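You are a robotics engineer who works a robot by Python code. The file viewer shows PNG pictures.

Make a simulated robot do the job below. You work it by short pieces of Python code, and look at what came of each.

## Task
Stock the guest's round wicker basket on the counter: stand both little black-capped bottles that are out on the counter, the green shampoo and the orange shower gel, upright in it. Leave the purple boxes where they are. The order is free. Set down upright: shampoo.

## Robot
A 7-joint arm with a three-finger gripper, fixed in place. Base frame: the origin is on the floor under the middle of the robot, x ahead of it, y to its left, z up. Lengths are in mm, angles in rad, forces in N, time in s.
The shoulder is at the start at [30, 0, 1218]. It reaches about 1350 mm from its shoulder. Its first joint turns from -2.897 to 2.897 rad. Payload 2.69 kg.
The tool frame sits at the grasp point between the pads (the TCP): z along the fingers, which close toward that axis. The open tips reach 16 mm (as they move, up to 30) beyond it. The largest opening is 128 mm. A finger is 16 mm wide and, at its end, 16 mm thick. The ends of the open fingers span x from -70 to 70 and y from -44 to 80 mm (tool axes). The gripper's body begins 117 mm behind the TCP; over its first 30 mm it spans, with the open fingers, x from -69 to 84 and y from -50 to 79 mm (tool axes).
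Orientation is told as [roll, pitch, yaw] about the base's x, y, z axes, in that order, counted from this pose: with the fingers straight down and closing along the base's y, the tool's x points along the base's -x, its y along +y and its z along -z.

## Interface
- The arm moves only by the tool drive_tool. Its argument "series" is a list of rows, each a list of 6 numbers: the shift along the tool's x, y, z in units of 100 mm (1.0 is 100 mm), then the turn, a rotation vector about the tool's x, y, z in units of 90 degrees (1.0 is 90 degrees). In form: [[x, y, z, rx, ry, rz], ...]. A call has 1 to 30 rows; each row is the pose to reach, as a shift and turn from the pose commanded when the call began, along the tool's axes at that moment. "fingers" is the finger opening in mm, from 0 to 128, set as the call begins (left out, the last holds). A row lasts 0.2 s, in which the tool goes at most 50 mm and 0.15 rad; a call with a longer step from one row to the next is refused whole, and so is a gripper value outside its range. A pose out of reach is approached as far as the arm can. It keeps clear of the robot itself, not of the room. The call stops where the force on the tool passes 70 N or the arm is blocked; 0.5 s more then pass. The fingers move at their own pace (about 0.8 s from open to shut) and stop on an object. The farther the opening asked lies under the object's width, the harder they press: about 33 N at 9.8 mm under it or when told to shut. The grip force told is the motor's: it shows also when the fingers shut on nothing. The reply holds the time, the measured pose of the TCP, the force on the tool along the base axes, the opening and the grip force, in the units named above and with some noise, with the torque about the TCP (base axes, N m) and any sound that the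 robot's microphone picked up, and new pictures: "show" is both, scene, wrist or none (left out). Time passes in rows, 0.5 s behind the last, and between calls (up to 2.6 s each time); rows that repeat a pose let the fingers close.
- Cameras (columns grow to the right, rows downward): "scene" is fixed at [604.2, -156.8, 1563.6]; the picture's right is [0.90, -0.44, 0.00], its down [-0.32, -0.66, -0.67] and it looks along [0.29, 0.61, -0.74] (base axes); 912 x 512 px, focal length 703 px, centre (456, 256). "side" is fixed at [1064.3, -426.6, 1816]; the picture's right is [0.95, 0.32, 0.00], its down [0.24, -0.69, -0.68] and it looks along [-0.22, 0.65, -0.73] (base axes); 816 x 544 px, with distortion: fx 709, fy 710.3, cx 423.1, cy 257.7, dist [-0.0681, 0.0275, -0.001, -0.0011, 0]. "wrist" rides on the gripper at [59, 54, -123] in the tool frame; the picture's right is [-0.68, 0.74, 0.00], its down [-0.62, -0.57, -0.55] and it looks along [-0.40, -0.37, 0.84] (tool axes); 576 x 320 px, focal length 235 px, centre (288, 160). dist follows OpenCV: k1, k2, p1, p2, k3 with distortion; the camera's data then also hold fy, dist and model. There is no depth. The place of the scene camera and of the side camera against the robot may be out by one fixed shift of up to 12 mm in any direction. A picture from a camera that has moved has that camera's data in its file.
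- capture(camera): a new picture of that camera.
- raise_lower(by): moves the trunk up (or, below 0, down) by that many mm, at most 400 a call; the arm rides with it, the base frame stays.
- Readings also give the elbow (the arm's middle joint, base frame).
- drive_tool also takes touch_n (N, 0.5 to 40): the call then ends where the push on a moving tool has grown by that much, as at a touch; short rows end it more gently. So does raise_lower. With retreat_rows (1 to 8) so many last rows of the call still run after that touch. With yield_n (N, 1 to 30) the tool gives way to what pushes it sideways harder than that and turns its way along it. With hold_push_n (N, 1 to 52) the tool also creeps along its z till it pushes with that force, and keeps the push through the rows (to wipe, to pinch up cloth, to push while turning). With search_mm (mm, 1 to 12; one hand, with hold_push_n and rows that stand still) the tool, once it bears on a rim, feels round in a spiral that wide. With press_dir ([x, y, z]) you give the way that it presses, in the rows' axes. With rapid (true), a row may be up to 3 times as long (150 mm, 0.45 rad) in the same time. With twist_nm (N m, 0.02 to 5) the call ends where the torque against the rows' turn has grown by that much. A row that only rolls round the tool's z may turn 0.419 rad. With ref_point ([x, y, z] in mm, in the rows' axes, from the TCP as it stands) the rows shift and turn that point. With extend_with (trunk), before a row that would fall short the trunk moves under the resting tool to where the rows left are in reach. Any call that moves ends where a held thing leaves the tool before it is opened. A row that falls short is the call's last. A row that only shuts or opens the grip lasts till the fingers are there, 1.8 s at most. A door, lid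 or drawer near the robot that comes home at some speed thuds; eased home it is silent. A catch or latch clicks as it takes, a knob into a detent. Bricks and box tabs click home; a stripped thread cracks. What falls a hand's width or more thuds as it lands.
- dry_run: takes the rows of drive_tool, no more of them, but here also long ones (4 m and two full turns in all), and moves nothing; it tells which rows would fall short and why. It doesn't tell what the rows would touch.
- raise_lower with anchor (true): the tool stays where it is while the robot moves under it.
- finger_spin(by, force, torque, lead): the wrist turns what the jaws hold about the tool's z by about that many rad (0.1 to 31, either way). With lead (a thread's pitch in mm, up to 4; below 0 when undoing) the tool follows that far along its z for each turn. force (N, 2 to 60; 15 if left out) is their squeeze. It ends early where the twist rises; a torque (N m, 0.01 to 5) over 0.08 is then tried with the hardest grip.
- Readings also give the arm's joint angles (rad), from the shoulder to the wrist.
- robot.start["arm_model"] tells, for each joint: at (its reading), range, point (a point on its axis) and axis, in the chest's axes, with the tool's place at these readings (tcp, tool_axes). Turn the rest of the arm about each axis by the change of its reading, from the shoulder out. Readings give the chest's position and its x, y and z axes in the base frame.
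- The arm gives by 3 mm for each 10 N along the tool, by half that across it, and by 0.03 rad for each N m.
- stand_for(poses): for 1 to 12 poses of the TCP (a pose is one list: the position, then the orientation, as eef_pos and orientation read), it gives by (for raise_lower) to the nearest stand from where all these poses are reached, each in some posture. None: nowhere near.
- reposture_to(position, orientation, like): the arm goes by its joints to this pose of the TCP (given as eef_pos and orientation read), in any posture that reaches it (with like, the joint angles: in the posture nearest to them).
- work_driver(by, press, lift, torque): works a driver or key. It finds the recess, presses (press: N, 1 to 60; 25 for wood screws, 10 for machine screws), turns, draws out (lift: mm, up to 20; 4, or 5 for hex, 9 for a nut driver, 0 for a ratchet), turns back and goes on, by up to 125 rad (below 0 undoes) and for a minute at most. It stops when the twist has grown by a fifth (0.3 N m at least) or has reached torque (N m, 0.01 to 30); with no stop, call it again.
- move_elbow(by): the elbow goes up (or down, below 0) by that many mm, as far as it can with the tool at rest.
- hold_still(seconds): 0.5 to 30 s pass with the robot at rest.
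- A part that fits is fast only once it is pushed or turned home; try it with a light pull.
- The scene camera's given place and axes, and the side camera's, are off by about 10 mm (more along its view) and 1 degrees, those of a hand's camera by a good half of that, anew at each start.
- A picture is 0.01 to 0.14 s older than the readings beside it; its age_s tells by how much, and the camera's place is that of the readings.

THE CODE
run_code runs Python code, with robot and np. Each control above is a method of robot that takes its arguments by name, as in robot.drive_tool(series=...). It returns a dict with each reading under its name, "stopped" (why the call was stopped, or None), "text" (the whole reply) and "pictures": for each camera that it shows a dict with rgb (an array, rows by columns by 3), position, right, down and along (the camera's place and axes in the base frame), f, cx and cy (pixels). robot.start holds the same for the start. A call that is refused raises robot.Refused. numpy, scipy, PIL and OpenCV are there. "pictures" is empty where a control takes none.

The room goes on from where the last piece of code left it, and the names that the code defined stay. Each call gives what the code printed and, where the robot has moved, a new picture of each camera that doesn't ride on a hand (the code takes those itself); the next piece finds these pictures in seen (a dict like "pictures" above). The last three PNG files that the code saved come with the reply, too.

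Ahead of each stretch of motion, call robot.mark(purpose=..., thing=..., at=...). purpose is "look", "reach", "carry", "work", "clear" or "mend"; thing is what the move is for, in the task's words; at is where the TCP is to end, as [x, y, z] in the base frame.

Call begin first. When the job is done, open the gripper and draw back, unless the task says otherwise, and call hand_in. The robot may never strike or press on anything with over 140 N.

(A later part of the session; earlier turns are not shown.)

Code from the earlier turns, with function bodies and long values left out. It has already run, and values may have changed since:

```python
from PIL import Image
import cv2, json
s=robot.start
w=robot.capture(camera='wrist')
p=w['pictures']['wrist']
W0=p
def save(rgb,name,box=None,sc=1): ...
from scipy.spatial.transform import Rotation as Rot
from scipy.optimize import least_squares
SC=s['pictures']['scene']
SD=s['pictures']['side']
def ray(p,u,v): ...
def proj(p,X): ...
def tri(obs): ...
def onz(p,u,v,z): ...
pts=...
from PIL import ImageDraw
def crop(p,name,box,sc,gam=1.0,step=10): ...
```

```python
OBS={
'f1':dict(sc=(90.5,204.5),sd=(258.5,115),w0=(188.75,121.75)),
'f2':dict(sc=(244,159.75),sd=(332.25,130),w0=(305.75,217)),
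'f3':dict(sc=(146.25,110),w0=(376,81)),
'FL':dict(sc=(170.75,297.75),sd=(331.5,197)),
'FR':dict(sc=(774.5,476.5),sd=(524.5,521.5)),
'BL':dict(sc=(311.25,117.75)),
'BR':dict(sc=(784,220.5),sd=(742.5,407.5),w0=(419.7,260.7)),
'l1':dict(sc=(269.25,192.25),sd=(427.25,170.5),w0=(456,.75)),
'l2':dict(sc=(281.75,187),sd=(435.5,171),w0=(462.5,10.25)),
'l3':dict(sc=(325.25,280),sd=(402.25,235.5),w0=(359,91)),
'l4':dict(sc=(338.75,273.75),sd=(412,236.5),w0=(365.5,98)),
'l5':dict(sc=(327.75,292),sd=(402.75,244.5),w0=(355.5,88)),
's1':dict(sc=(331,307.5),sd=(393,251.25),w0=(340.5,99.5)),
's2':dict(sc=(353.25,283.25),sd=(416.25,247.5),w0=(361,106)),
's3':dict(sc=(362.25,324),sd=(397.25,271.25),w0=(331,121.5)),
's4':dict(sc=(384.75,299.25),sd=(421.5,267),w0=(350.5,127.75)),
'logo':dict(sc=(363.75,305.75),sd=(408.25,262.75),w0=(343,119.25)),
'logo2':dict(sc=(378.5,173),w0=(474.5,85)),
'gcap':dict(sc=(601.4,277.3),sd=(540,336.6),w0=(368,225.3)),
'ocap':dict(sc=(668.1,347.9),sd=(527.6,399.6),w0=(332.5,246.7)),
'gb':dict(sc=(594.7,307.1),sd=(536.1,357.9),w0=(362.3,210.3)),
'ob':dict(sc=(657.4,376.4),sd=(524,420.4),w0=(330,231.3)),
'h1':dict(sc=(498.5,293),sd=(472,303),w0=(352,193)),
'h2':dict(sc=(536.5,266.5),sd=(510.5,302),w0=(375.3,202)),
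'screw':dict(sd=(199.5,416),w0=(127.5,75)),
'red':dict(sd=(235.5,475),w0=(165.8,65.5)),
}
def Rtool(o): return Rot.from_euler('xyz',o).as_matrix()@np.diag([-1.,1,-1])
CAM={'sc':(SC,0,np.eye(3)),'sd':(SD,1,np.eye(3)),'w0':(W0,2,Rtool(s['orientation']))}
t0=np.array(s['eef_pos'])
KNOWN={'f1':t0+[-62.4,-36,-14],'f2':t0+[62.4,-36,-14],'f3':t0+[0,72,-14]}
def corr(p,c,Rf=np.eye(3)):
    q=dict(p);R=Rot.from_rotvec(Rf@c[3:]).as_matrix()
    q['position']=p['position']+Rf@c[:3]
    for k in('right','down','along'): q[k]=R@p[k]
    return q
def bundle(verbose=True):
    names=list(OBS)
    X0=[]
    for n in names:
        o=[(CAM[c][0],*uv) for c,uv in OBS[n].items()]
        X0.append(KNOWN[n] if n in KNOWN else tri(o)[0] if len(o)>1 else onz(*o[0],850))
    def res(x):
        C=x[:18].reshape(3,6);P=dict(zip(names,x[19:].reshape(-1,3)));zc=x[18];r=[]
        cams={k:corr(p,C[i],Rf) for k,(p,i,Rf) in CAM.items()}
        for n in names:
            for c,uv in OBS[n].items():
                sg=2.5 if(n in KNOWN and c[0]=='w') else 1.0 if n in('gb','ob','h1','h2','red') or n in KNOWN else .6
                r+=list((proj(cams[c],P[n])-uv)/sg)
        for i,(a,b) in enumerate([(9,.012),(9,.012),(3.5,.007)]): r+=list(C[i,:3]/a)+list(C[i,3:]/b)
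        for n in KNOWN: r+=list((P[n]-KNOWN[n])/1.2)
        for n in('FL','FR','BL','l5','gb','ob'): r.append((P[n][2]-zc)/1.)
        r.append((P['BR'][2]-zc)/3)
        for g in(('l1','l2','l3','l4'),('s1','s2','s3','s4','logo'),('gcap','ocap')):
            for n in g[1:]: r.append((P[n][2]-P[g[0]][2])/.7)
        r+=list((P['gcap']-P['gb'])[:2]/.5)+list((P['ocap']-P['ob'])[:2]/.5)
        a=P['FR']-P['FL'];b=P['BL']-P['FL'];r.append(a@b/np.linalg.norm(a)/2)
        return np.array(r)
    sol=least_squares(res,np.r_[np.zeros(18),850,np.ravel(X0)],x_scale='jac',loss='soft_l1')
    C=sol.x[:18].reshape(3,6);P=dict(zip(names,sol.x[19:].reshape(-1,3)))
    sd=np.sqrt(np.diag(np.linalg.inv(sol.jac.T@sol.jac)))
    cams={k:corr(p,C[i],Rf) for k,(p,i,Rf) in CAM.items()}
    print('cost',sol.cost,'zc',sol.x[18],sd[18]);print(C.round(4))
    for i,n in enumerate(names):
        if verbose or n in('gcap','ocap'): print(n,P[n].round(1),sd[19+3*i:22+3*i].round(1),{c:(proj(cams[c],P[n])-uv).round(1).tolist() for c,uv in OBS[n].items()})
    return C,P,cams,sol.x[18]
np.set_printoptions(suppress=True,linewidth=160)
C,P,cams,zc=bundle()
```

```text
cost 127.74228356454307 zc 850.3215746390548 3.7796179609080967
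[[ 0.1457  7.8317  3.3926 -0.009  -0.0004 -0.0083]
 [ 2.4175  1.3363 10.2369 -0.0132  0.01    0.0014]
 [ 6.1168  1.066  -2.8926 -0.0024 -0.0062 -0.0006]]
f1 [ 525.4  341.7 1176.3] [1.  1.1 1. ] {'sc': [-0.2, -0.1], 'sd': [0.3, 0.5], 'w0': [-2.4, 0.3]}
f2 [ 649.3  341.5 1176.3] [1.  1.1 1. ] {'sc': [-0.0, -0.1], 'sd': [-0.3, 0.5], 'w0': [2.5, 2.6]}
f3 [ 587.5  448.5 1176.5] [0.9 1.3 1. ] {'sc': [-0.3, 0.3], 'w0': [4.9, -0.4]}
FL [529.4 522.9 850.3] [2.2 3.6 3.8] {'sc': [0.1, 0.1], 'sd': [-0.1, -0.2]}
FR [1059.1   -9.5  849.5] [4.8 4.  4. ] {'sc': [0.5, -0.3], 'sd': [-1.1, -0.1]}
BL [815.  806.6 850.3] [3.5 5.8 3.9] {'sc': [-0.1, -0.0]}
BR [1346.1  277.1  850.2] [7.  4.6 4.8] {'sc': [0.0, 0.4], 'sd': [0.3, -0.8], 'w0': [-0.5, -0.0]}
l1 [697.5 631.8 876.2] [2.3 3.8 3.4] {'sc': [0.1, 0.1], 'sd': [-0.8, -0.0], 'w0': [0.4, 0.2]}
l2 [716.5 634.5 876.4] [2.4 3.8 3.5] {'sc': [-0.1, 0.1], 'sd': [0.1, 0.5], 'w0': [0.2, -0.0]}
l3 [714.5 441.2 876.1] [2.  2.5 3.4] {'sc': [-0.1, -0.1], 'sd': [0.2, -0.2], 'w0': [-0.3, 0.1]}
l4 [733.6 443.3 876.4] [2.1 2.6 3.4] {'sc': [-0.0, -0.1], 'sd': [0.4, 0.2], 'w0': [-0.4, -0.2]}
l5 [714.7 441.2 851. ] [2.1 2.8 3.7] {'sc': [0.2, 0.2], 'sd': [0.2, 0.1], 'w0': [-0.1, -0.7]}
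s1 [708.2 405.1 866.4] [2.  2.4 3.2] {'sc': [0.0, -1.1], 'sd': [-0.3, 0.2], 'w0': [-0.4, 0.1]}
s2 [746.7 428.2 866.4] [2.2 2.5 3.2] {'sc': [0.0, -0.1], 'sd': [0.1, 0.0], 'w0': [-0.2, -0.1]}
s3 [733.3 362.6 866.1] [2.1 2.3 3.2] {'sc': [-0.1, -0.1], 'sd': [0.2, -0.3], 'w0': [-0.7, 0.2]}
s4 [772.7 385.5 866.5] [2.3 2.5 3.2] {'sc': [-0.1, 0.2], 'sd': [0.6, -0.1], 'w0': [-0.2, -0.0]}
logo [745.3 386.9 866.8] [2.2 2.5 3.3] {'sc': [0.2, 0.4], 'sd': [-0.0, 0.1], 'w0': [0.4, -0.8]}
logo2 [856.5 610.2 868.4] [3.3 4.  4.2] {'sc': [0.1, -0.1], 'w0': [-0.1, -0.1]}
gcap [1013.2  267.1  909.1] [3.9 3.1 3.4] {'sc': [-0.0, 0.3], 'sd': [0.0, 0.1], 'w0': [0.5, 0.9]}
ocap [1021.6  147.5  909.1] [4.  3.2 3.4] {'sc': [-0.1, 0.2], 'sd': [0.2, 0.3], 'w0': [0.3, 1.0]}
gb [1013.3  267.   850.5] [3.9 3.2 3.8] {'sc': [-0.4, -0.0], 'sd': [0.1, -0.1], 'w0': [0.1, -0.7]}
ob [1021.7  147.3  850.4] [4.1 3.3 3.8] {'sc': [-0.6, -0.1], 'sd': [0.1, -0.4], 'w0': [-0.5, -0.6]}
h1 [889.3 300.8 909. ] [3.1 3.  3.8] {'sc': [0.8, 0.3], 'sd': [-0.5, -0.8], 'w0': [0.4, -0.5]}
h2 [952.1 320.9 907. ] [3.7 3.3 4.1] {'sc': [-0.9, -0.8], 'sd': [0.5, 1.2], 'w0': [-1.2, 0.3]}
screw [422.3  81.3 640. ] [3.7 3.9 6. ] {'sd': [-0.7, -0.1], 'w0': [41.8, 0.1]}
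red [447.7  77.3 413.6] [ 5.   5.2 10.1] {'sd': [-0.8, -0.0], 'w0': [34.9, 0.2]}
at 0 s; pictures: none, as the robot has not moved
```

```python
OBS.pop('screw');OBS.pop('red')
C,P,cams,zc=bundle(False)
sc,sd=cams['sc'],cams['sd']
U=P['FR']-P['FL'];U[2]=0;U/=np.linalg.norm(U);V=np.array([-U[1],U[0],0]);O=P['FL']*[1,1,0]
def loc(X): X=np.array(X)-O; return np.array([X@U,X@V,X[...,2]]).T.round(1)
print(U,V,O)
for n in('FL','FR','BL','BR','gcap','ocap','h1','h2'): print(n,loc(P[n]))
print('tcp',loc(t0),'shoulder',loc([30,0,1218]))
def plane(p,a,b):
    o,d1=ray(p,*a);_,d2=ray(p,*b);n=np.cross(d1,d2);return o,n/np.linalg.norm(n)
def hit(p,uv,pl):
    o,d=ray(p,*uv);return o+d*((pl[0]-o)@pl[1])/(d@pl[1])
pa=plane(sc,(200,6.5),(912,140.5));pb=plane(sd,(340,27),(586,332))
print('cab edge',[loc(hit(sd,uv,pa)) for uv in[(340,27),(586,332)]],[loc(hit(sc,uv,pb)) for uv in[(200,6.5),(445,52),(912,140.5)]])
crop(SC,'a.png',(370,170,560,340),7,0.8,10)
crop(SD,'b.png',(410,200,560,340),7,0.8,10)
```

```text
cost 19.369368994905034 zc 851.0881446489049 3.4261133982025958
[[ 2.1872  7.0429  0.8298 -0.0051  0.0012 -0.0055]
 [-1.2655  0.6797  2.6423 -0.0072  0.0077  0.002 ]
 [ 5.6623  3.5491 -8.0553  0.0001  0.0008 -0.001 ]]
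gcap [1011.6  268.6  909.9] [3.3 2.9 3.1] {'sc': [-0.1, 0.3], 'sd': [0.1, 0.1], 'w0': [0.5, 0.7]}
ocap [1019.9  149.1  910. ] [3.5 3.  3.1] {'sc': [-0.1, 0.1], 'sd': [0.2, 0.3], 'w0': [0.4, 0.6]}
[ 0.705615   -0.70859542  0.        ] [0.70859542 0.705615   0.        ] [528.50210629 524.40952144   0.        ]
FL [  0.    0.  850.8]
FR [749.7   0.  850.1]
BL [ -0.5 402.4 851.2]
BR [748.3 404.5 850.7]
gcap [522.1 161.8 909.9]
ocap [612.7  83.4 910. ]
h1 [411.5  97.9 910.1]
h2 [441.3 156.3 908.1]
tcp [ 145.7  -62.1 1190.5] shoulder [  19.8 -723.3 1218. ]
cab edge [array([ 100.8,   22.5, 1271.7]), array([ 747.4,   24. , 1271.3])] [array([ 159.4,   22.6, 1271.7]), array([ 373.2,   22.6, 1272.4]), array([ 699.1,   23.9, 1271.3])]
at 0 s; pictures: a.png, b.png
```

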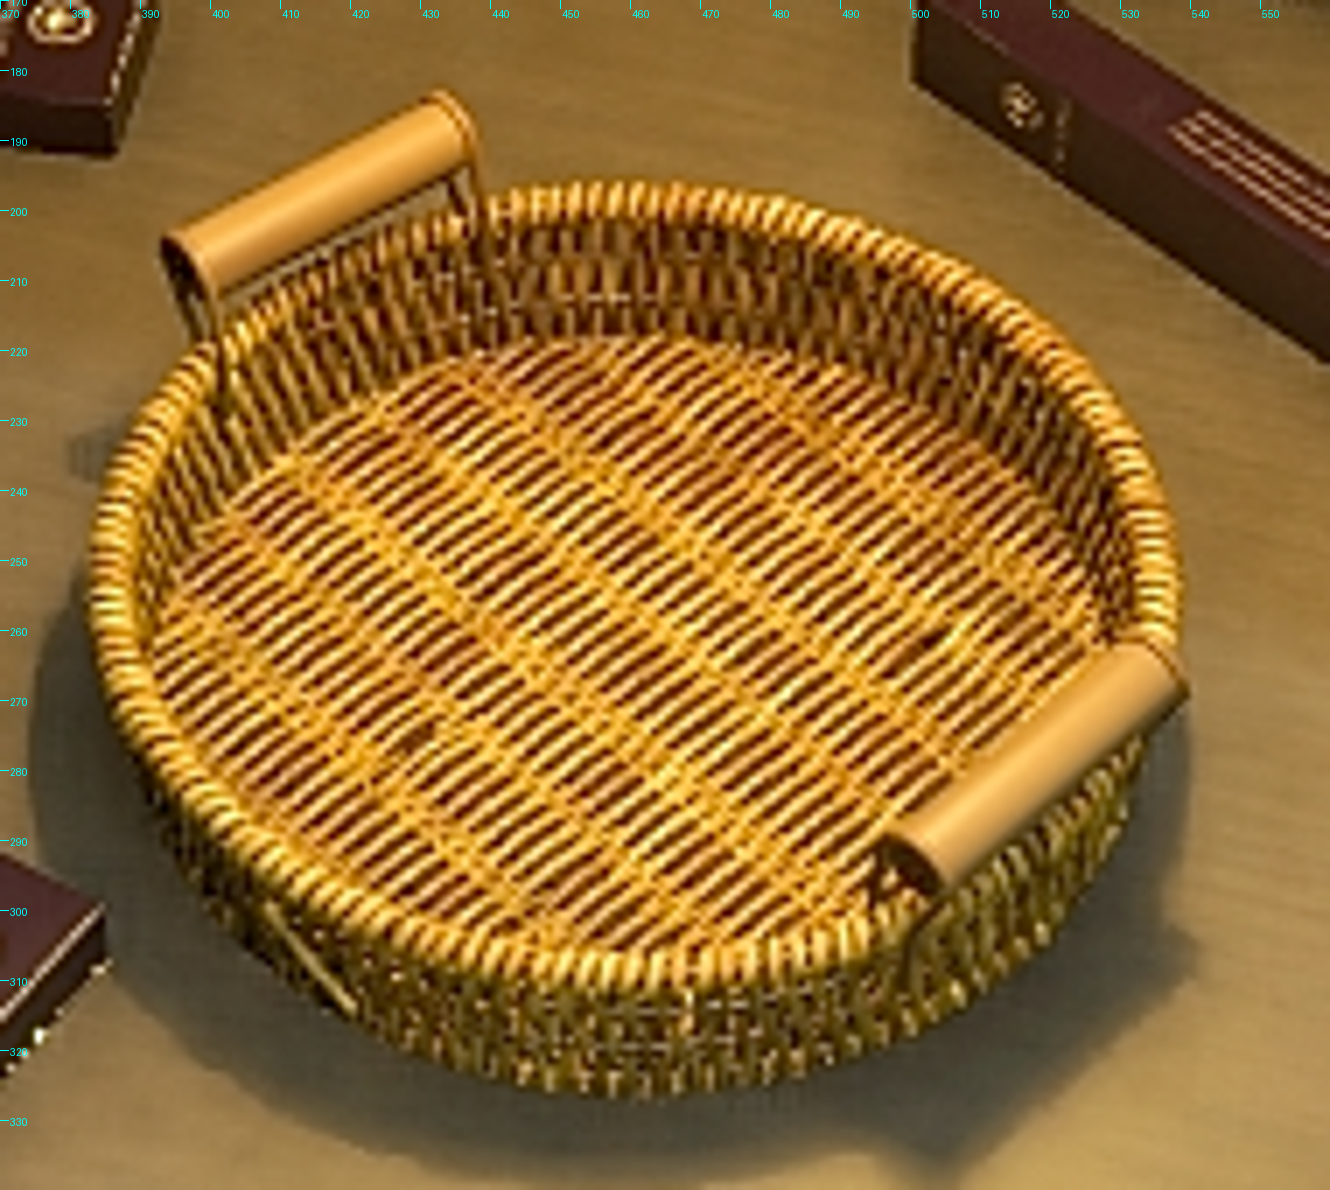

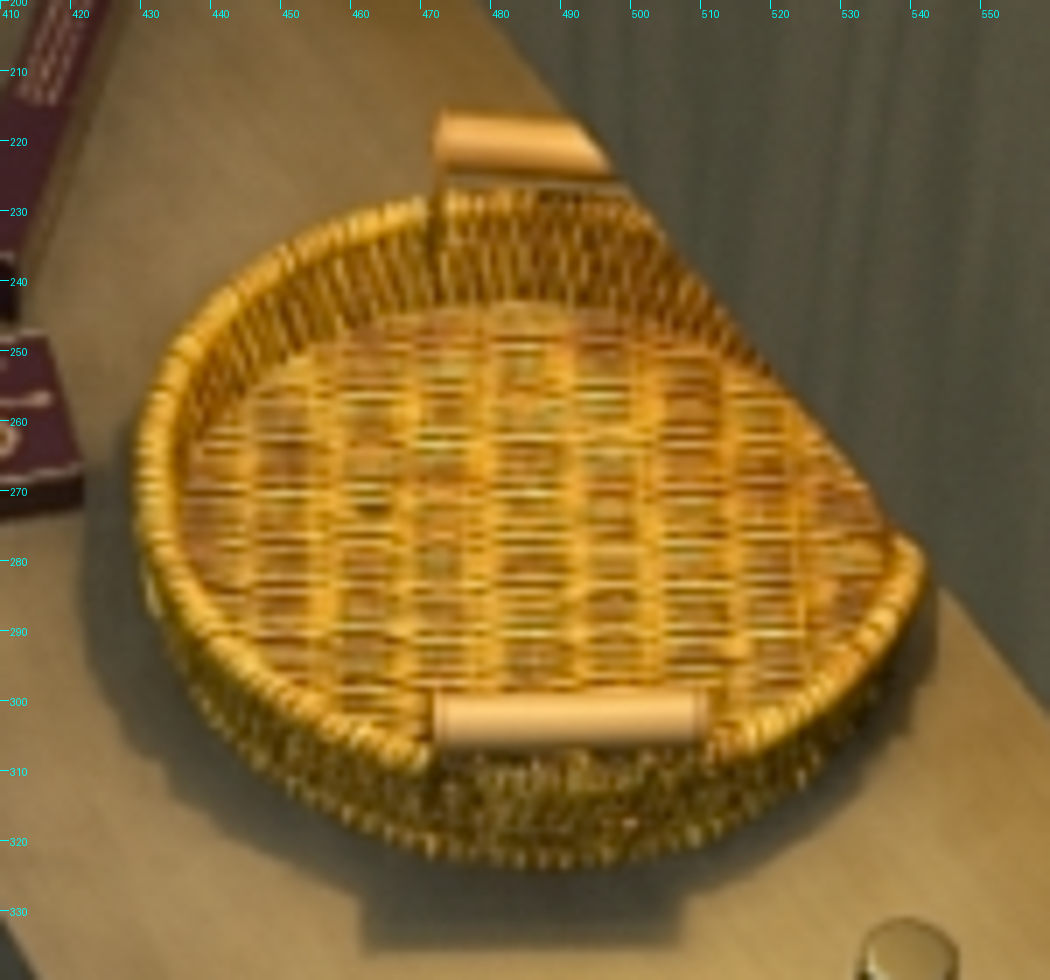

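```python
rim_sc=np.array([(110,560),(135,460),(200,365),(340,265),(520,205),(640,197),(780,215),(920,270),(1050,360),(1135,480),(1157,590),(830,940),(700,968),(600,970),(450,940),(300,865),(190,770),(125,660)])/7+[370,170]
rim_sd=np.array([(152,480),(165,400),(220,310),(310,245),(400,215),(520,203),(620,213),(905,570),(860,655),(770,730),(380,748),(280,695),(195,610)])/7+[410,200]
rim_w=np.array([(322,470),(345,385),(420,290),(520,225),(610,203),(855,420),(810,510),(720,590),(620,630),(540,638),(340,550)])/6+[290,90]
def rr(x):
    return [np.linalg.norm(onz(c,*uv,x[2])[:2]-x[:2])-x[3] for c,L in((sc,rim_sc),(sd,rim_sd),(cams['w0'],rim_w)) for uv in L]
b=least_squares(rr,[890,400,890,95]);BK=b.x;print('rim',BK,loc(BK[:3]),np.std(b.fun))
fl=np.array([(170,590),(260,475),(420,375),(620,335),(800,360),(960,450),(1080,580)])/7+[370,170]
print('floor r',[[round(np.linalg.norm(onz(sc,*uv,z)[:2]-BK[:2]),1) for uv in fl] for z in(852,856,860)])
print('dark spot',tri([(sc,370+415/7,170+740/7),(sd,410+372/7,200+508/7)]))
for n,wc,wb in(('gcap',126,137),('ocap',139,146)):
    d=(P[n]-sc['position'])@sc['along'];print(n,wc/7*d/703.4,wb/7*(d+40)/703.4)
# lamp from shadows
L=[(P['gcap'],onz(sc,560+385/7,250+487/7,851)),(P['ocap'],onz(sc,1378/2,803/2,851)),((P['h1']+P['h2'])/2,onz(sd,410+520/7,200+920/7,851))]
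A=sum(np.eye(3)-np.outer(d,d) for d in[(a-b_)/np.linalg.norm(a-b_) for a,b_ in L])
for a,b_ in L: print('lamp ray at z1265',loc(b_+(a-b_)*(1265-851)/(a[2]-851)))
AM=s['arm_model']
def fk(q,chest):
    R=np.eye(3);t=np.zeros(3);out=[]
    for i in range(7):
        p=np.array(AM['point'][i]);a=np.array(AM['axis'][i]);out.append(R@p+t+chest)
        Ri=Rot.from_rotvec(a/np.linalg.norm(a)*(q[i]-AM['at'][i])).as_matrix()
        t=R@(p-Ri@p)+t;R=R@Ri
    return out,R@np.array(AM['tcp'])+t+chest,R@np.array(AM['tool_axes']).T
def ik(pos,R,chest,q3):
    def r(x):
        q=np.insert(x,2,q3);_,p,Rr=fk(q,chest);return np.r_[p-pos,300*Rot.from_matrix(Rr@R.T).as_rotvec()]
    x=least_squares(r,[-.4,.7,.8,0,1.2,.5]);return np.insert(x.x,2,q3),x.cost
def glob(u,v,z): return O+u*U+v*V+[0,0,z]
def edge_clear(q,chest):
    J,_,_=fk(q,chest);a,b_=loc(J[4]),loc(J[5]);T=np.linspace(0,1,60)[:,None];Q=a+(b_-a)*T
    return np.hypot(np.maximum(23-Q[:,1],0),np.maximum(1271-Q[:,2],0)).min().round(1)
for nm,pos in(('g',[1011.6,268.6,890]),('o',[1020,149,890]),('b',glob(340,135,897))):
  for cz in(1218,1058):
    for q3 in(0,.2,.37,.6,.9):
        q,c=ik(np.array(pos),Rtool([0,0,0]),np.array([0,0,cz]),q3)
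        if c<1: print(nm,cz,q.round(2),'slope',round(90-np.degrees(q[5])),'axis clear',edge_clear(q,np.array([0,0,cz])))
print(robot.stand_for(poses=[[1011.6,268.6,890,0,0,0],[1020,149,890,0,0,0],list(glob(340,135,897))+[0,0,0]]))
```

```text
rim [887.00230933 400.62735659 891.67496114  96.73903839] [340.7 166.7 891.7] 1.1050895929620108
floor r [[np.float64(95.2), np.float64(95.1), np.float64(96.8), np.float64(97.9), np.float64(96.7), np.float64(92.1), np.float64(91.7)], [np.float64(93.8), np.float64(92.5), np.float64(93.2), np.float64(93.9), np.float64(92.9), np.float64(89.1), np.float64(90.1)], [np.float64(92.5), np.float64(90.0), np.float64(89.7), np.float64(89.9), np.float64(89.1), np.float64(86.2), np.float64(88.6)]]
dark spot (array([843.5, 408.2, 854.1]), [0.3, 0.3])
gcap 21.945197477856315 24.974009585094688
ocap 22.256354227867263 24.563253617193997
lamp ray at z1265 [ 348.9  226.7 1265. ]
lamp ray at z1265 [ 372.4  214.1 1265. ]
lamp ray at z1265 [ 366.7  219.4 1265. ]
g 1218 [-0.27  1.26  0.    0.75  0.    1.13  0.27] slope 25 axis clear 23.0
g 1218 [-0.27  1.18  0.2   0.61  0.    1.16  0.27] slope 24 axis clear 27.8
g 1218 [-0.27  1.13  0.37  0.44  0.    1.2   0.27] slope 21 axis clear 35.8
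g 1218 [-0.27  1.12  0.6   0.11  0.    1.32  0.27] slope 14 axis clear 57.3
g 1058 [-0.27  1.12  0.    0.72  0.    1.31  0.27] slope 15 axis clear 55.1
g 1058 [-0.27  1.04  0.2   0.57  0.    1.33  0.27] slope 14 axis clear 60.2
g 1058 [-0.27  0.99  0.37  0.4   0.    1.38  0.27] slope 11 axis clear 68.6
g 1058 [-0.27  1.02  0.6  -0.    0.    1.53  0.27] slope 2 axis clear 94.2
o 1218 [-0.15  1.21  0.    0.85 -0.    1.08  0.15] slope 28 axis clear 50.6
o 1218 [-0.15  1.13  0.2   0.71 -0.    1.1   0.15] slope 27 axis clear 53.3
o 1218 [-0.15  1.07  0.37  0.57 -0.    1.14  0.15] slope 25 axis clear 57.5
o 1218 [-0.15  1.02  0.6   0.3  -0.    1.22  0.15] slope 20 axis clear 66.9
o 1058 [-0.15  1.06  0.    0.82 -0.    1.25  0.15] slope 18 axis clear 70.7
o 1058 [-0.15  0.98  0.2   0.68 -0.    1.28  0.15] slope 17 axis clear 73.3
o 1058 [-0.15  0.93  0.37  0.53 -0.    1.31  0.15] slope 15 axis clear 77.4
o 1058 [-0.15  0.89  0.6   0.25 -0.    1.4   0.15] slope 10 axis clear 86.4
b 1218 [-0.43  1.03  0.    1.23  0.    0.88  0.43] slope 39 axis clear 0.0
b 1218 [-0.43  0.93  0.2   1.11  0.    0.9   0.43] slope 39 axis clear 0.0
b 1218 [-0.43  0.86  0.37  0.99  0.    0.92  0.43] slope 37 axis clear 2.7
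b 1218 [-0.43  0.77  0.6   0.8   0.    0.97  0.43] slope 34 axis clear 9.8
b 1218 [-0.43  0.68  0.9   0.49  0.    1.07  0.43] slope 29 axis clear 24.1
b 1058 [-0.43  0.86  0.    1.21  0.    1.07  0.43] slope 29 axis clear 24.6
b 1058 [-0.43  0.77  0.2   1.08  0.    1.09  0.43] slope 28 axis clear 27.1
b 1058 [-0.43  0.7   0.37  0.96  0.    1.11  0.43] slope 26 axis clear 30.7
b 1058 [-0.43  0.61  0.6   0.77  0.    1.16  0.43] slope 24 axis clear 38.0
b 1058 [-0.43  0.53  0.9   0.46  0.    1.26  0.43] slope 18 axis clear 52.3
{'stopped': None, 'text': 'by: None', 'by': None, 'pictures': {}}
at 0 s; pictures: scene, side
```

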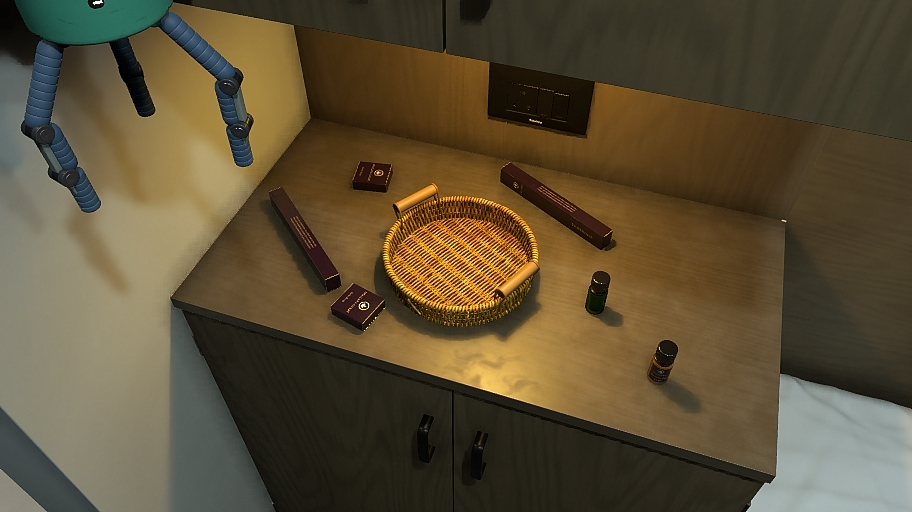

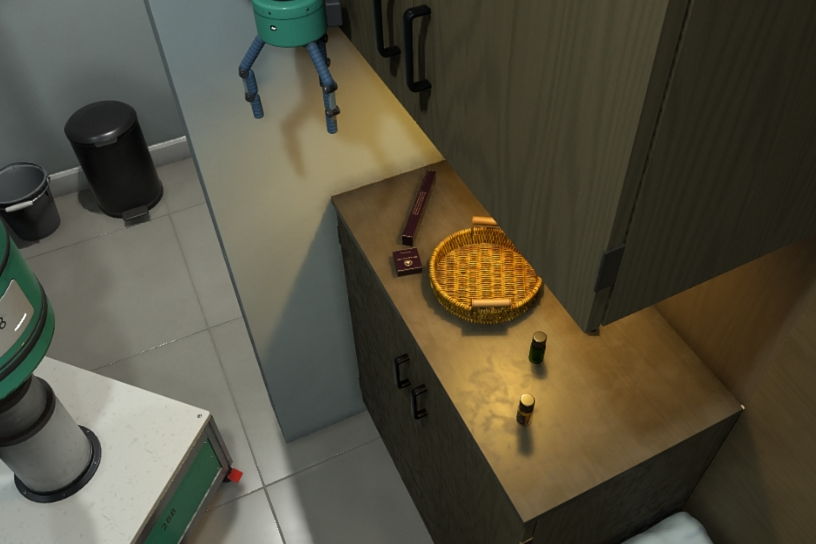

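```python
def rows_to(cur,poses):
    p0,R0=cur
    return [list(np.r_[R0.T@(np.array(p)-p0)/100,Rot.from_matrix(R0.T@R).as_rotvec()/(np.pi/2)]) for p,R in poses]
cur=(t0.copy(),Rtool([0,0,0]))
for nm,pos in(('g',[1011.6,268.6,890]),('o',[1020,149,890]),('b',[float(x) for x in glob(340,135,897)])):
    print(nm,robot.stand_for(poses=[pos+[0,0,0]])['text'])
    print(robot.dry_run(series=rows_to(cur,[(pos,Rtool([0,0,0]))])))
```

```text
g by: None
{'stopped': None, 'text': 'every row is in reach', 'every row is in reach': '', 'pictures': {}}
o by: 0.0
{'stopped': None, 'text': 'every row is in reach', 'every row is in reach': '', 'pictures': {}}
b by: 0.0
{'stopped': None, 'text': 'every row is in reach', 'every row is in reach': '', 'pictures': {}}
at 0 s; pictures: scene, side
```

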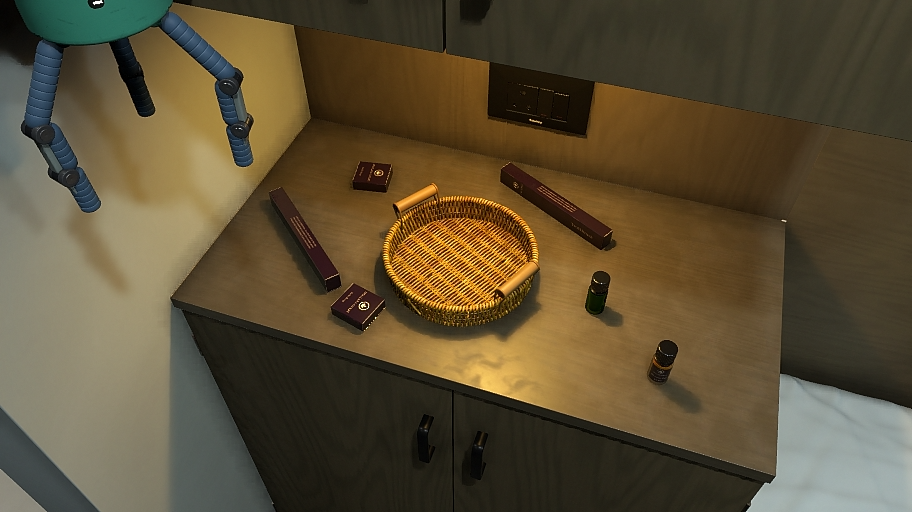

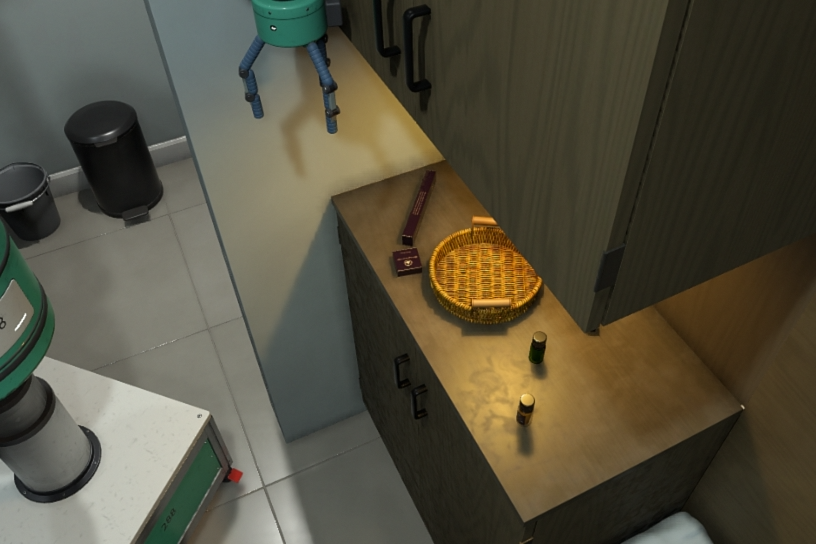

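```python
robot.mark(purpose='reach',thing='orange shower gel',at=[587,377,1030])
r=robot.raise_lower(by=-160);print(r['text'])
R1=r
W1=robot.capture(camera='wrist')['pictures']['wrist']
SC1=robot.capture(camera='scene')['pictures']['scene'];SD1=robot.capture(camera='side')['pictures']['side']
crop(W1,'w.png',(0,0,576,320),3,0.7,20)
crop(SD1,'b.png',(120,0,460,280),4,0.7,20)
crop(SC1,'a.png',(0,0,420,380),4,0.7,20)
```

```text
time: 2.6
eef_pos: [588.2, 378.6, 1030.1]
orientation: [-0.001, 0.0, 0.0]
wrist_force: [0.3, -0.2, -0.3]
wrist_torque: [-0.02, 0.01, 0.02]
gripper_width: 128.2
grasp_force: 0.1
joint angles: [-0.595, 0.152, 0.377, 1.609, 0.0, 1.002, 0.595]
elbow: [212.5, 124.9, 1549.3]
trunk travel left (down, up): [-5.0, 345.0]
chest position: [0.1, 0.3, 1058.5]
chest axes: [[1.0, 0.0004, -0.0001], [-0.0004, 1.0, -0.0002], [0.0001, 0.0002, 1.0]]
at 3 s; pictures: scene, side, w.png, b.png, a.png
```

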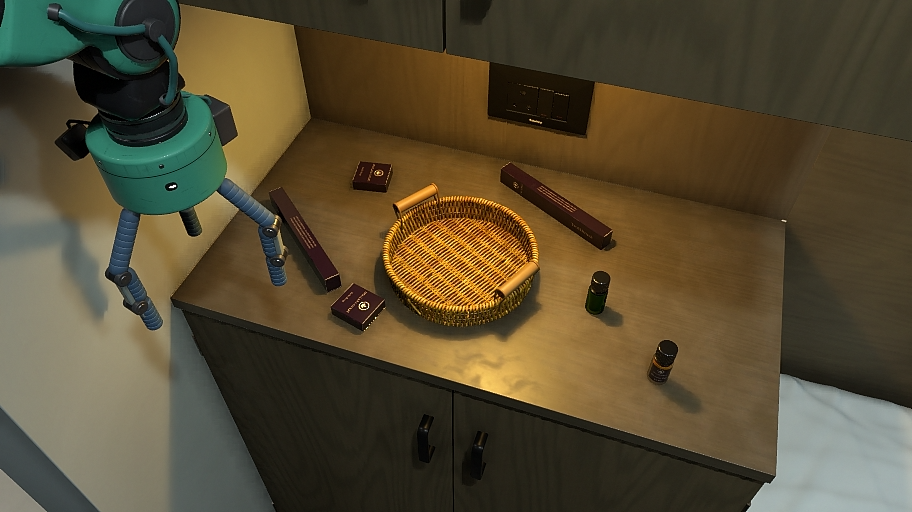

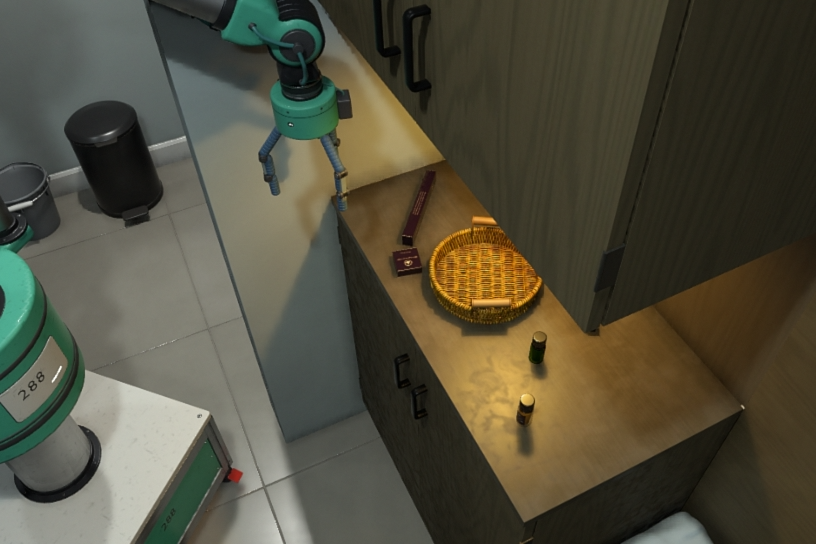

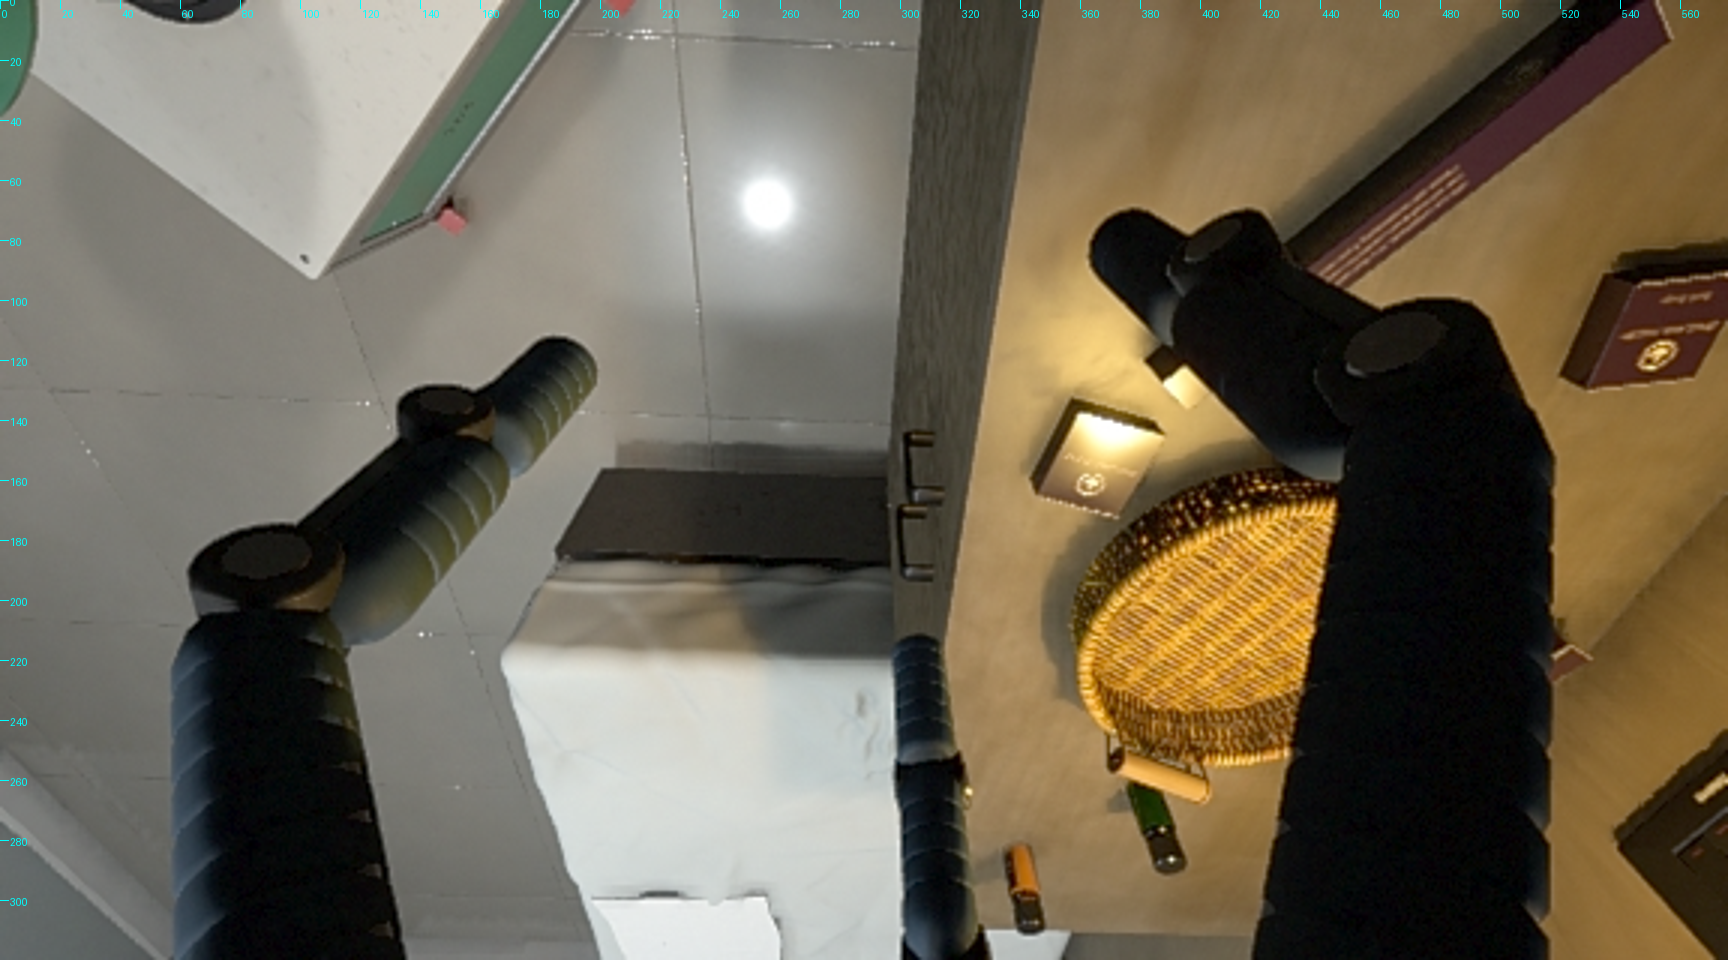

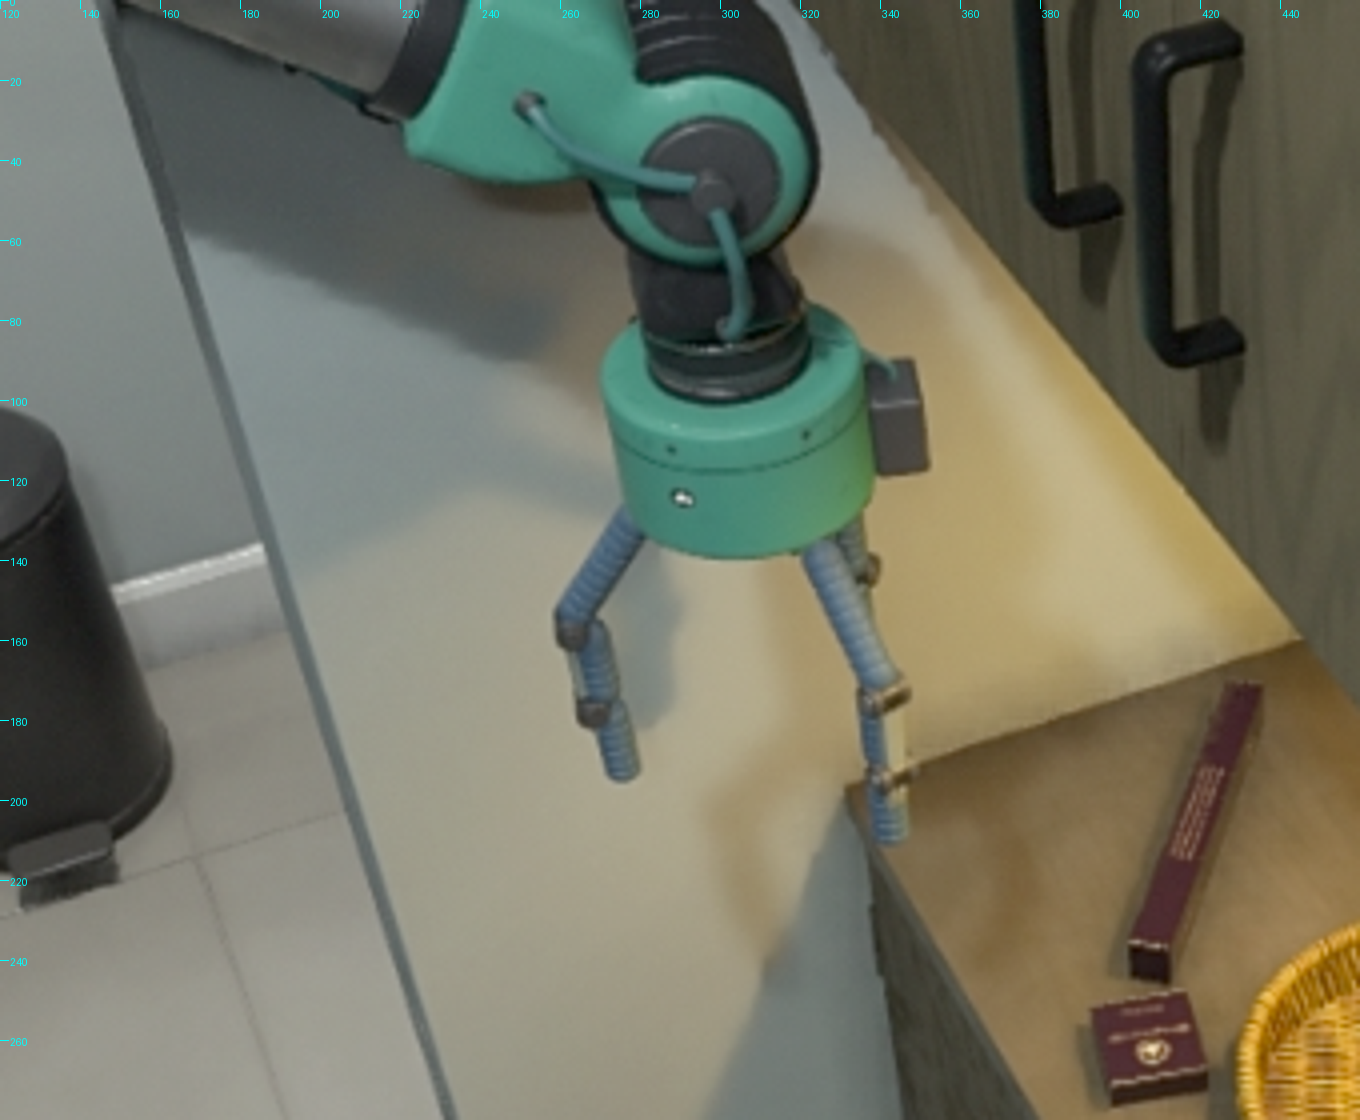

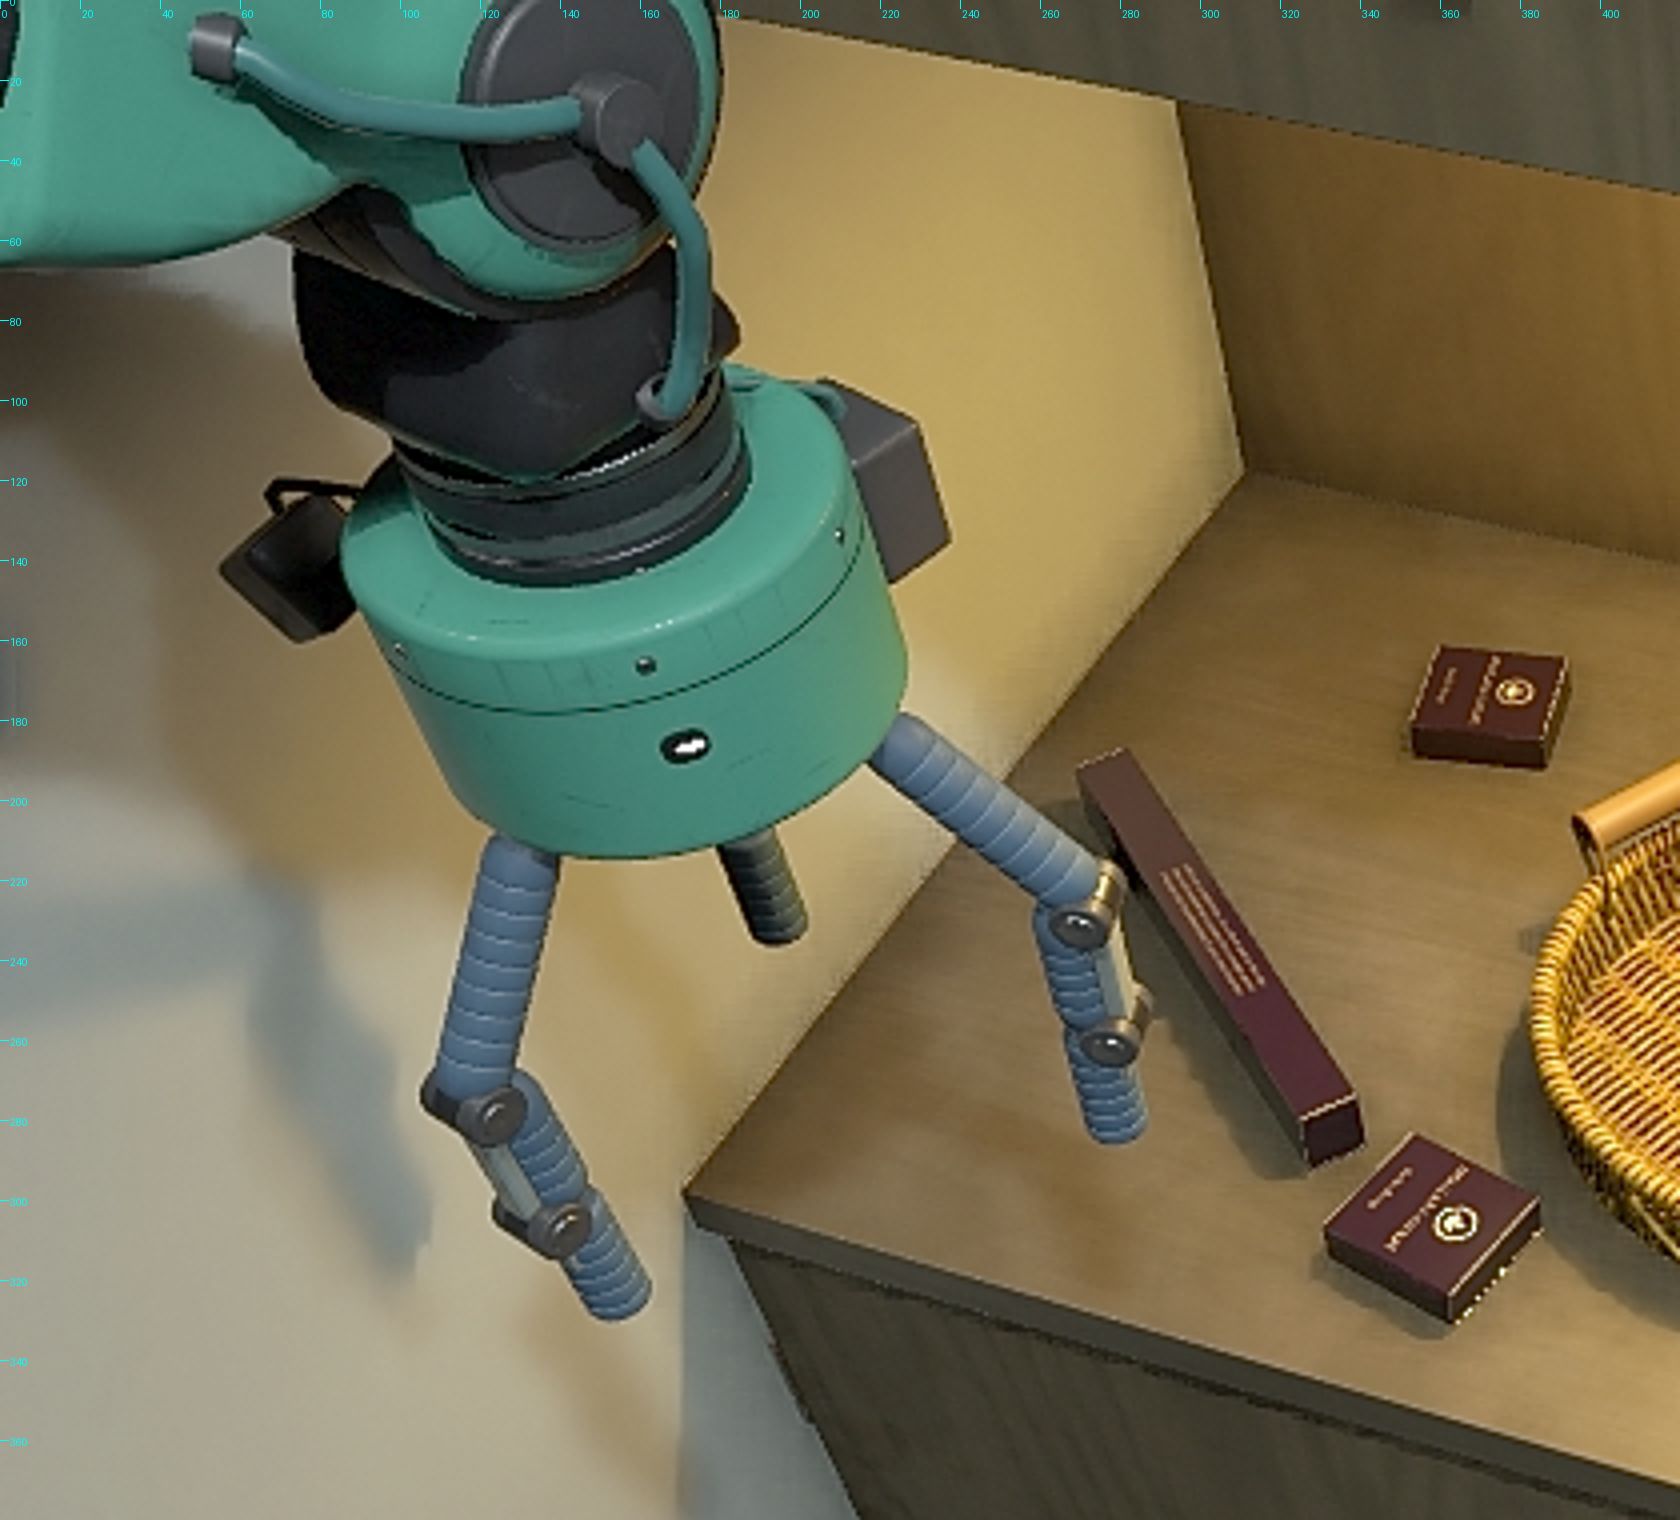

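```python
t1=np.array(R1['eef_pos'])
CAM['w1']=(W1,2,Rtool(R1['orientation']))
for n,uv in dict(s1=(360.3,137),s2=(388.3,145),s3=(345.3,163.7),s4=(373,172.3),logo=(363.3,161),logo2=(552.3,118),l2=(557,12.7),l3=(387.7,126.3),l4=(395.7,135.7),l5=(381.7,119.7),gcap=(390,287),ocap=(343.3,308.3),ob=(339.3,284),h1=(371.7,253.3),h2=(402.3,263.3)).items(): OBS[n]['w1']=uv
OBS['g1']=dict(sc=(154.25,322.75),sd=(275.5,191.75));OBS['g2']=dict(sc=(278.75,279.5),sd=(342.5,207.5));OBS['g3']=dict(sc=(194.5,230.25))
for i in '123': KNOWN['g'+i]=KNOWN['f'+i]-t0+t1
C,P,cams,zc=bundle()
sc,sd=cams['sc'],cams['sd']
U=P['FR']-P['FL'];U[2]=0;U/=np.linalg.norm(U);V=np.array([-U[1],U[0],0]);O=P['FL']*[1,1,0]
pa=plane(sc,(200,6.5),(912,140.5));pb=plane(sd,(340,27),(586,332))
print('cab edge',[loc(hit(sd,uv,pa)) for uv in[(340,27),(586,332)]])
door=(glob(0,23,0),V)
print('handle feet',[loc(hit(sd,uv,door)) for uv in[(398,50),(428,84),(428,10)]])
def armpts(q,chest):
    J,_,_=fk(q,np.array(chest));w=J[5];a=J[4]-w;a/=np.linalg.norm(a)
    l=np.cross([0,0,1],a);l/=np.linalg.norm(l);l=Rot.from_rotvec(-a*q[4]).apply(l);n=np.cross(a,l)
    th=np.linspace(0,2*np.pi,25)[:,None];Q=[]
    for y,rad in((-56,35),(-35,41),(0,41),(35,41),(56,35)): Q.append(w+y*l+rad*(np.cos(th)*a+np.sin(th)*n))
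    for d in(45,75,105): Q.append(np.array([w+d*a+y*l+z*n for y,z in((-52,-38),(52,-38),(52,38),(-52,38),(-52,-38))]))
    for d in(120,150,180,210,250,300): Q.append(w+d*a+43*(np.cos(th)*l+np.sin(th)*n))
    return Q
def overlay(p,cam,Q,name,box,scl,gam=.7):
    a=np.asarray(p['rgb']).astype(float)/255
    im=Image.fromarray((a**gam*255).astype('uint8')).crop(box);im=im.resize((im.width*scl,im.height*scl),Image.BICUBIC);d=ImageDraw.Draw(im)
    for L in Q: d.line([tuple(x) for x in(proj(cam,L)-box[:2])*scl],fill='red')
    im.save(name)
overlay(SD1,sd,armpts(R1['joint angles'],R1['chest position']),'b.png',(120,0,400,160),5)
```

```text
cost 26.404603253970482 zc 849.0637420533296 2.0508616859250797
[[ 2.9111  4.7823  1.9254 -0.0049  0.0028 -0.0058]
 [ 1.0599 -2.4338  4.199  -0.0074  0.0091  0.0013]
 [ 5.0159  4.1875 -8.7653  0.0015  0.0032 -0.0018]]
f1 [ 525.5  341.2 1176.1] [0.8 1.  0.9] {'sc': [-0.2, -0.0], 'sd': [0.3, -0.2], 'w0': [-1.3, -0.5]}
f2 [ 649.7  341.1 1176.1] [0.8 1.  1. ] {'sc': [-0.1, -0.2], 'sd': [0.0, -0.2], 'w0': [-0.3, 0.0]}
f3 [ 587.7  449.3 1176.3] [0.9 1.  1. ] {'sc': [-0.2, -0.1], 'w0': [-0.2, -0.1]}
FL [527.9 525.5 848.8] [1.5 2.3 2.2] {'sc': [0.2, -0.0], 'sd': [-0.4, -0.4]}
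FR [1058.7   -8.6  848.1] [3.3 2.9 2.4] {'sc': [0.5, -0.4], 'sd': [-1.1, -0.1]}
BL [814.1 810.5 849.1] [2.7 3.8 2.3] {'sc': [0.1, 0.0]}
BR [1345.9  279.   847.9] [4.2 3.9 2.9] {'sc': [0.0, 0.3], 'sd': [0.3, -0.6], 'w0': [-0.3, 0.1]}
l1 [696.5 635.7 874.3] [1.7 2.  1.7] {'sc': [0.0, 0.0], 'sd': [-0.8, -0.1], 'w0': [0.4, 0.3]}
l2 [715.7 638.5 874.5] [1.7 2.  1.8] {'sc': [-0.1, -0.0], 'sd': [0.2, 0.4], 'w0': [0.3, 0.1], 'w1': [-0.2, -0.1]}
l3 [713.8 443.5 874. ] [1.3 1.5 1.7] {'sc': [-0.2, -0.0], 'sd': [0.1, -0.1], 'w0': [-0.2, -0.1], 'w1': [0.1, 0.5]}
l4 [733.  445.1 874.6] [1.3 1.5 1.7] {'sc': [-0.0, 0.1], 'sd': [0.2, 0.4], 'w0': [-0.4, -0.3], 'w1': [0.3, -0.0]}
l5 [714.1 443.1 849.6] [1.3 1.5 1.9] {'sc': [0.1, 0.2], 'sd': [0.1, 0.1], 'w0': [0.2, -0.6], 'w1': [-0.1, 0.1]}
s1 [707.6 406.7 865.1] [1.2 1.4 1.6] {'sc': [0.0, -1.2], 'sd': [-0.5, 0.1], 'w0': [-0.2, 0.1], 'w1': [-0.0, 0.1]}
s2 [746.2 429.7 865.1] [1.4 1.5 1.7] {'sc': [0.0, -0.0], 'sd': [0.0, 0.1], 'w0': [-0.2, -0.1], 'w1': [0.1, -0.0]}
s3 [732.7 364.  864.6] [1.3 1.5 1.7] {'sc': [-0.2, -0.0], 'sd': [-0.0, -0.2], 'w0': [-0.4, 0.0], 'w1': [0.3, 0.6]}
s4 [772.6 387.  865.4] [1.4 1.6 1.7] {'sc': [0.0, -0.0], 'sd': [0.7, -0.1], 'w0': [0.0, -0.0], 'w1': [-0.5, -0.4]}
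logo [745.  387.9 865.7] [1.4 1.5 1.7] {'sc': [0.4, 0.4], 'sd': [-0.2, 0.2], 'w0': [0.4, -0.7], 'w1': [0.1, -0.1]}
logo2 [856.1 613.5 866.9] [2.2 2.3 2.3] {'sc': [0.0, -0.3], 'w0': [0.0, -0.0], 'w1': [-0.2, -0.1]}
gcap [1012.9  268.1  907.4] [2.3 2.4 1.9] {'sc': [-0.2, 0.5], 'sd': [0.0, 0.2], 'w0': [0.2, 0.5], 'w1': [0.5, 0.4]}
ocap [1021.3  148.   907.5] [2.5 2.5 1.9] {'sc': [-0.2, 0.3], 'sd': [0.2, 0.5], 'w0': [0.1, 0.4], 'w1': [0.6, 0.2]}
gb [1013.   268.   849.2] [2.3 2.4 2.2] {'sc': [-0.3, -0.0], 'sd': [0.0, 0.0], 'w0': [0.0, -0.8]}
ob [1021.5  147.9  849.5] [2.5 2.5 2.2] {'sc': [-0.3, -0.2], 'sd': [0.1, -0.3], 'w0': [-0.4, -0.8], 'w1': [-0.1, -1.2]}
h1 [888.9 300.8 908.9] [2.2 2.1 2.2] {'sc': [1.0, 0.4], 'sd': [-0.8, -0.8], 'w0': [-0.1, -0.4], 'w1': [0.6, -0.1]}
h2 [952.6 323.  906.8] [2.6 2.6 2.4] {'sc': [-0.8, -2.1], 'sd': [1.2, 0.5], 'w0': [-0.8, 0.3], 'w1': [-1.4, -0.3]}
g1 [ 525.7  342.7 1016.3] [0.8 1.  1.1] {'sc': [-0.1, 0.2], 'sd': [0.4, 0.1]}
g2 [ 650.   342.6 1016.1] [0.9 1.  1. ] {'sc': [0.2, -0.0], 'sd': [0.2, -0.0]}
g3 [ 588.2  450.8 1016.3] [0.9 1.1 1.1] {'sc': [0.1, 0.2]}
cab edge [array([ 102.1,   22.9, 1271.7]), array([ 750.9,   24.8, 1270.5])]
handle feet [array([ 323.4,   23. , 1348.7]), array([ 409. ,   23. , 1348.8]), array([ 410.5,   23. , 1443.6])]
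at 3 s; pictures: b.png
```

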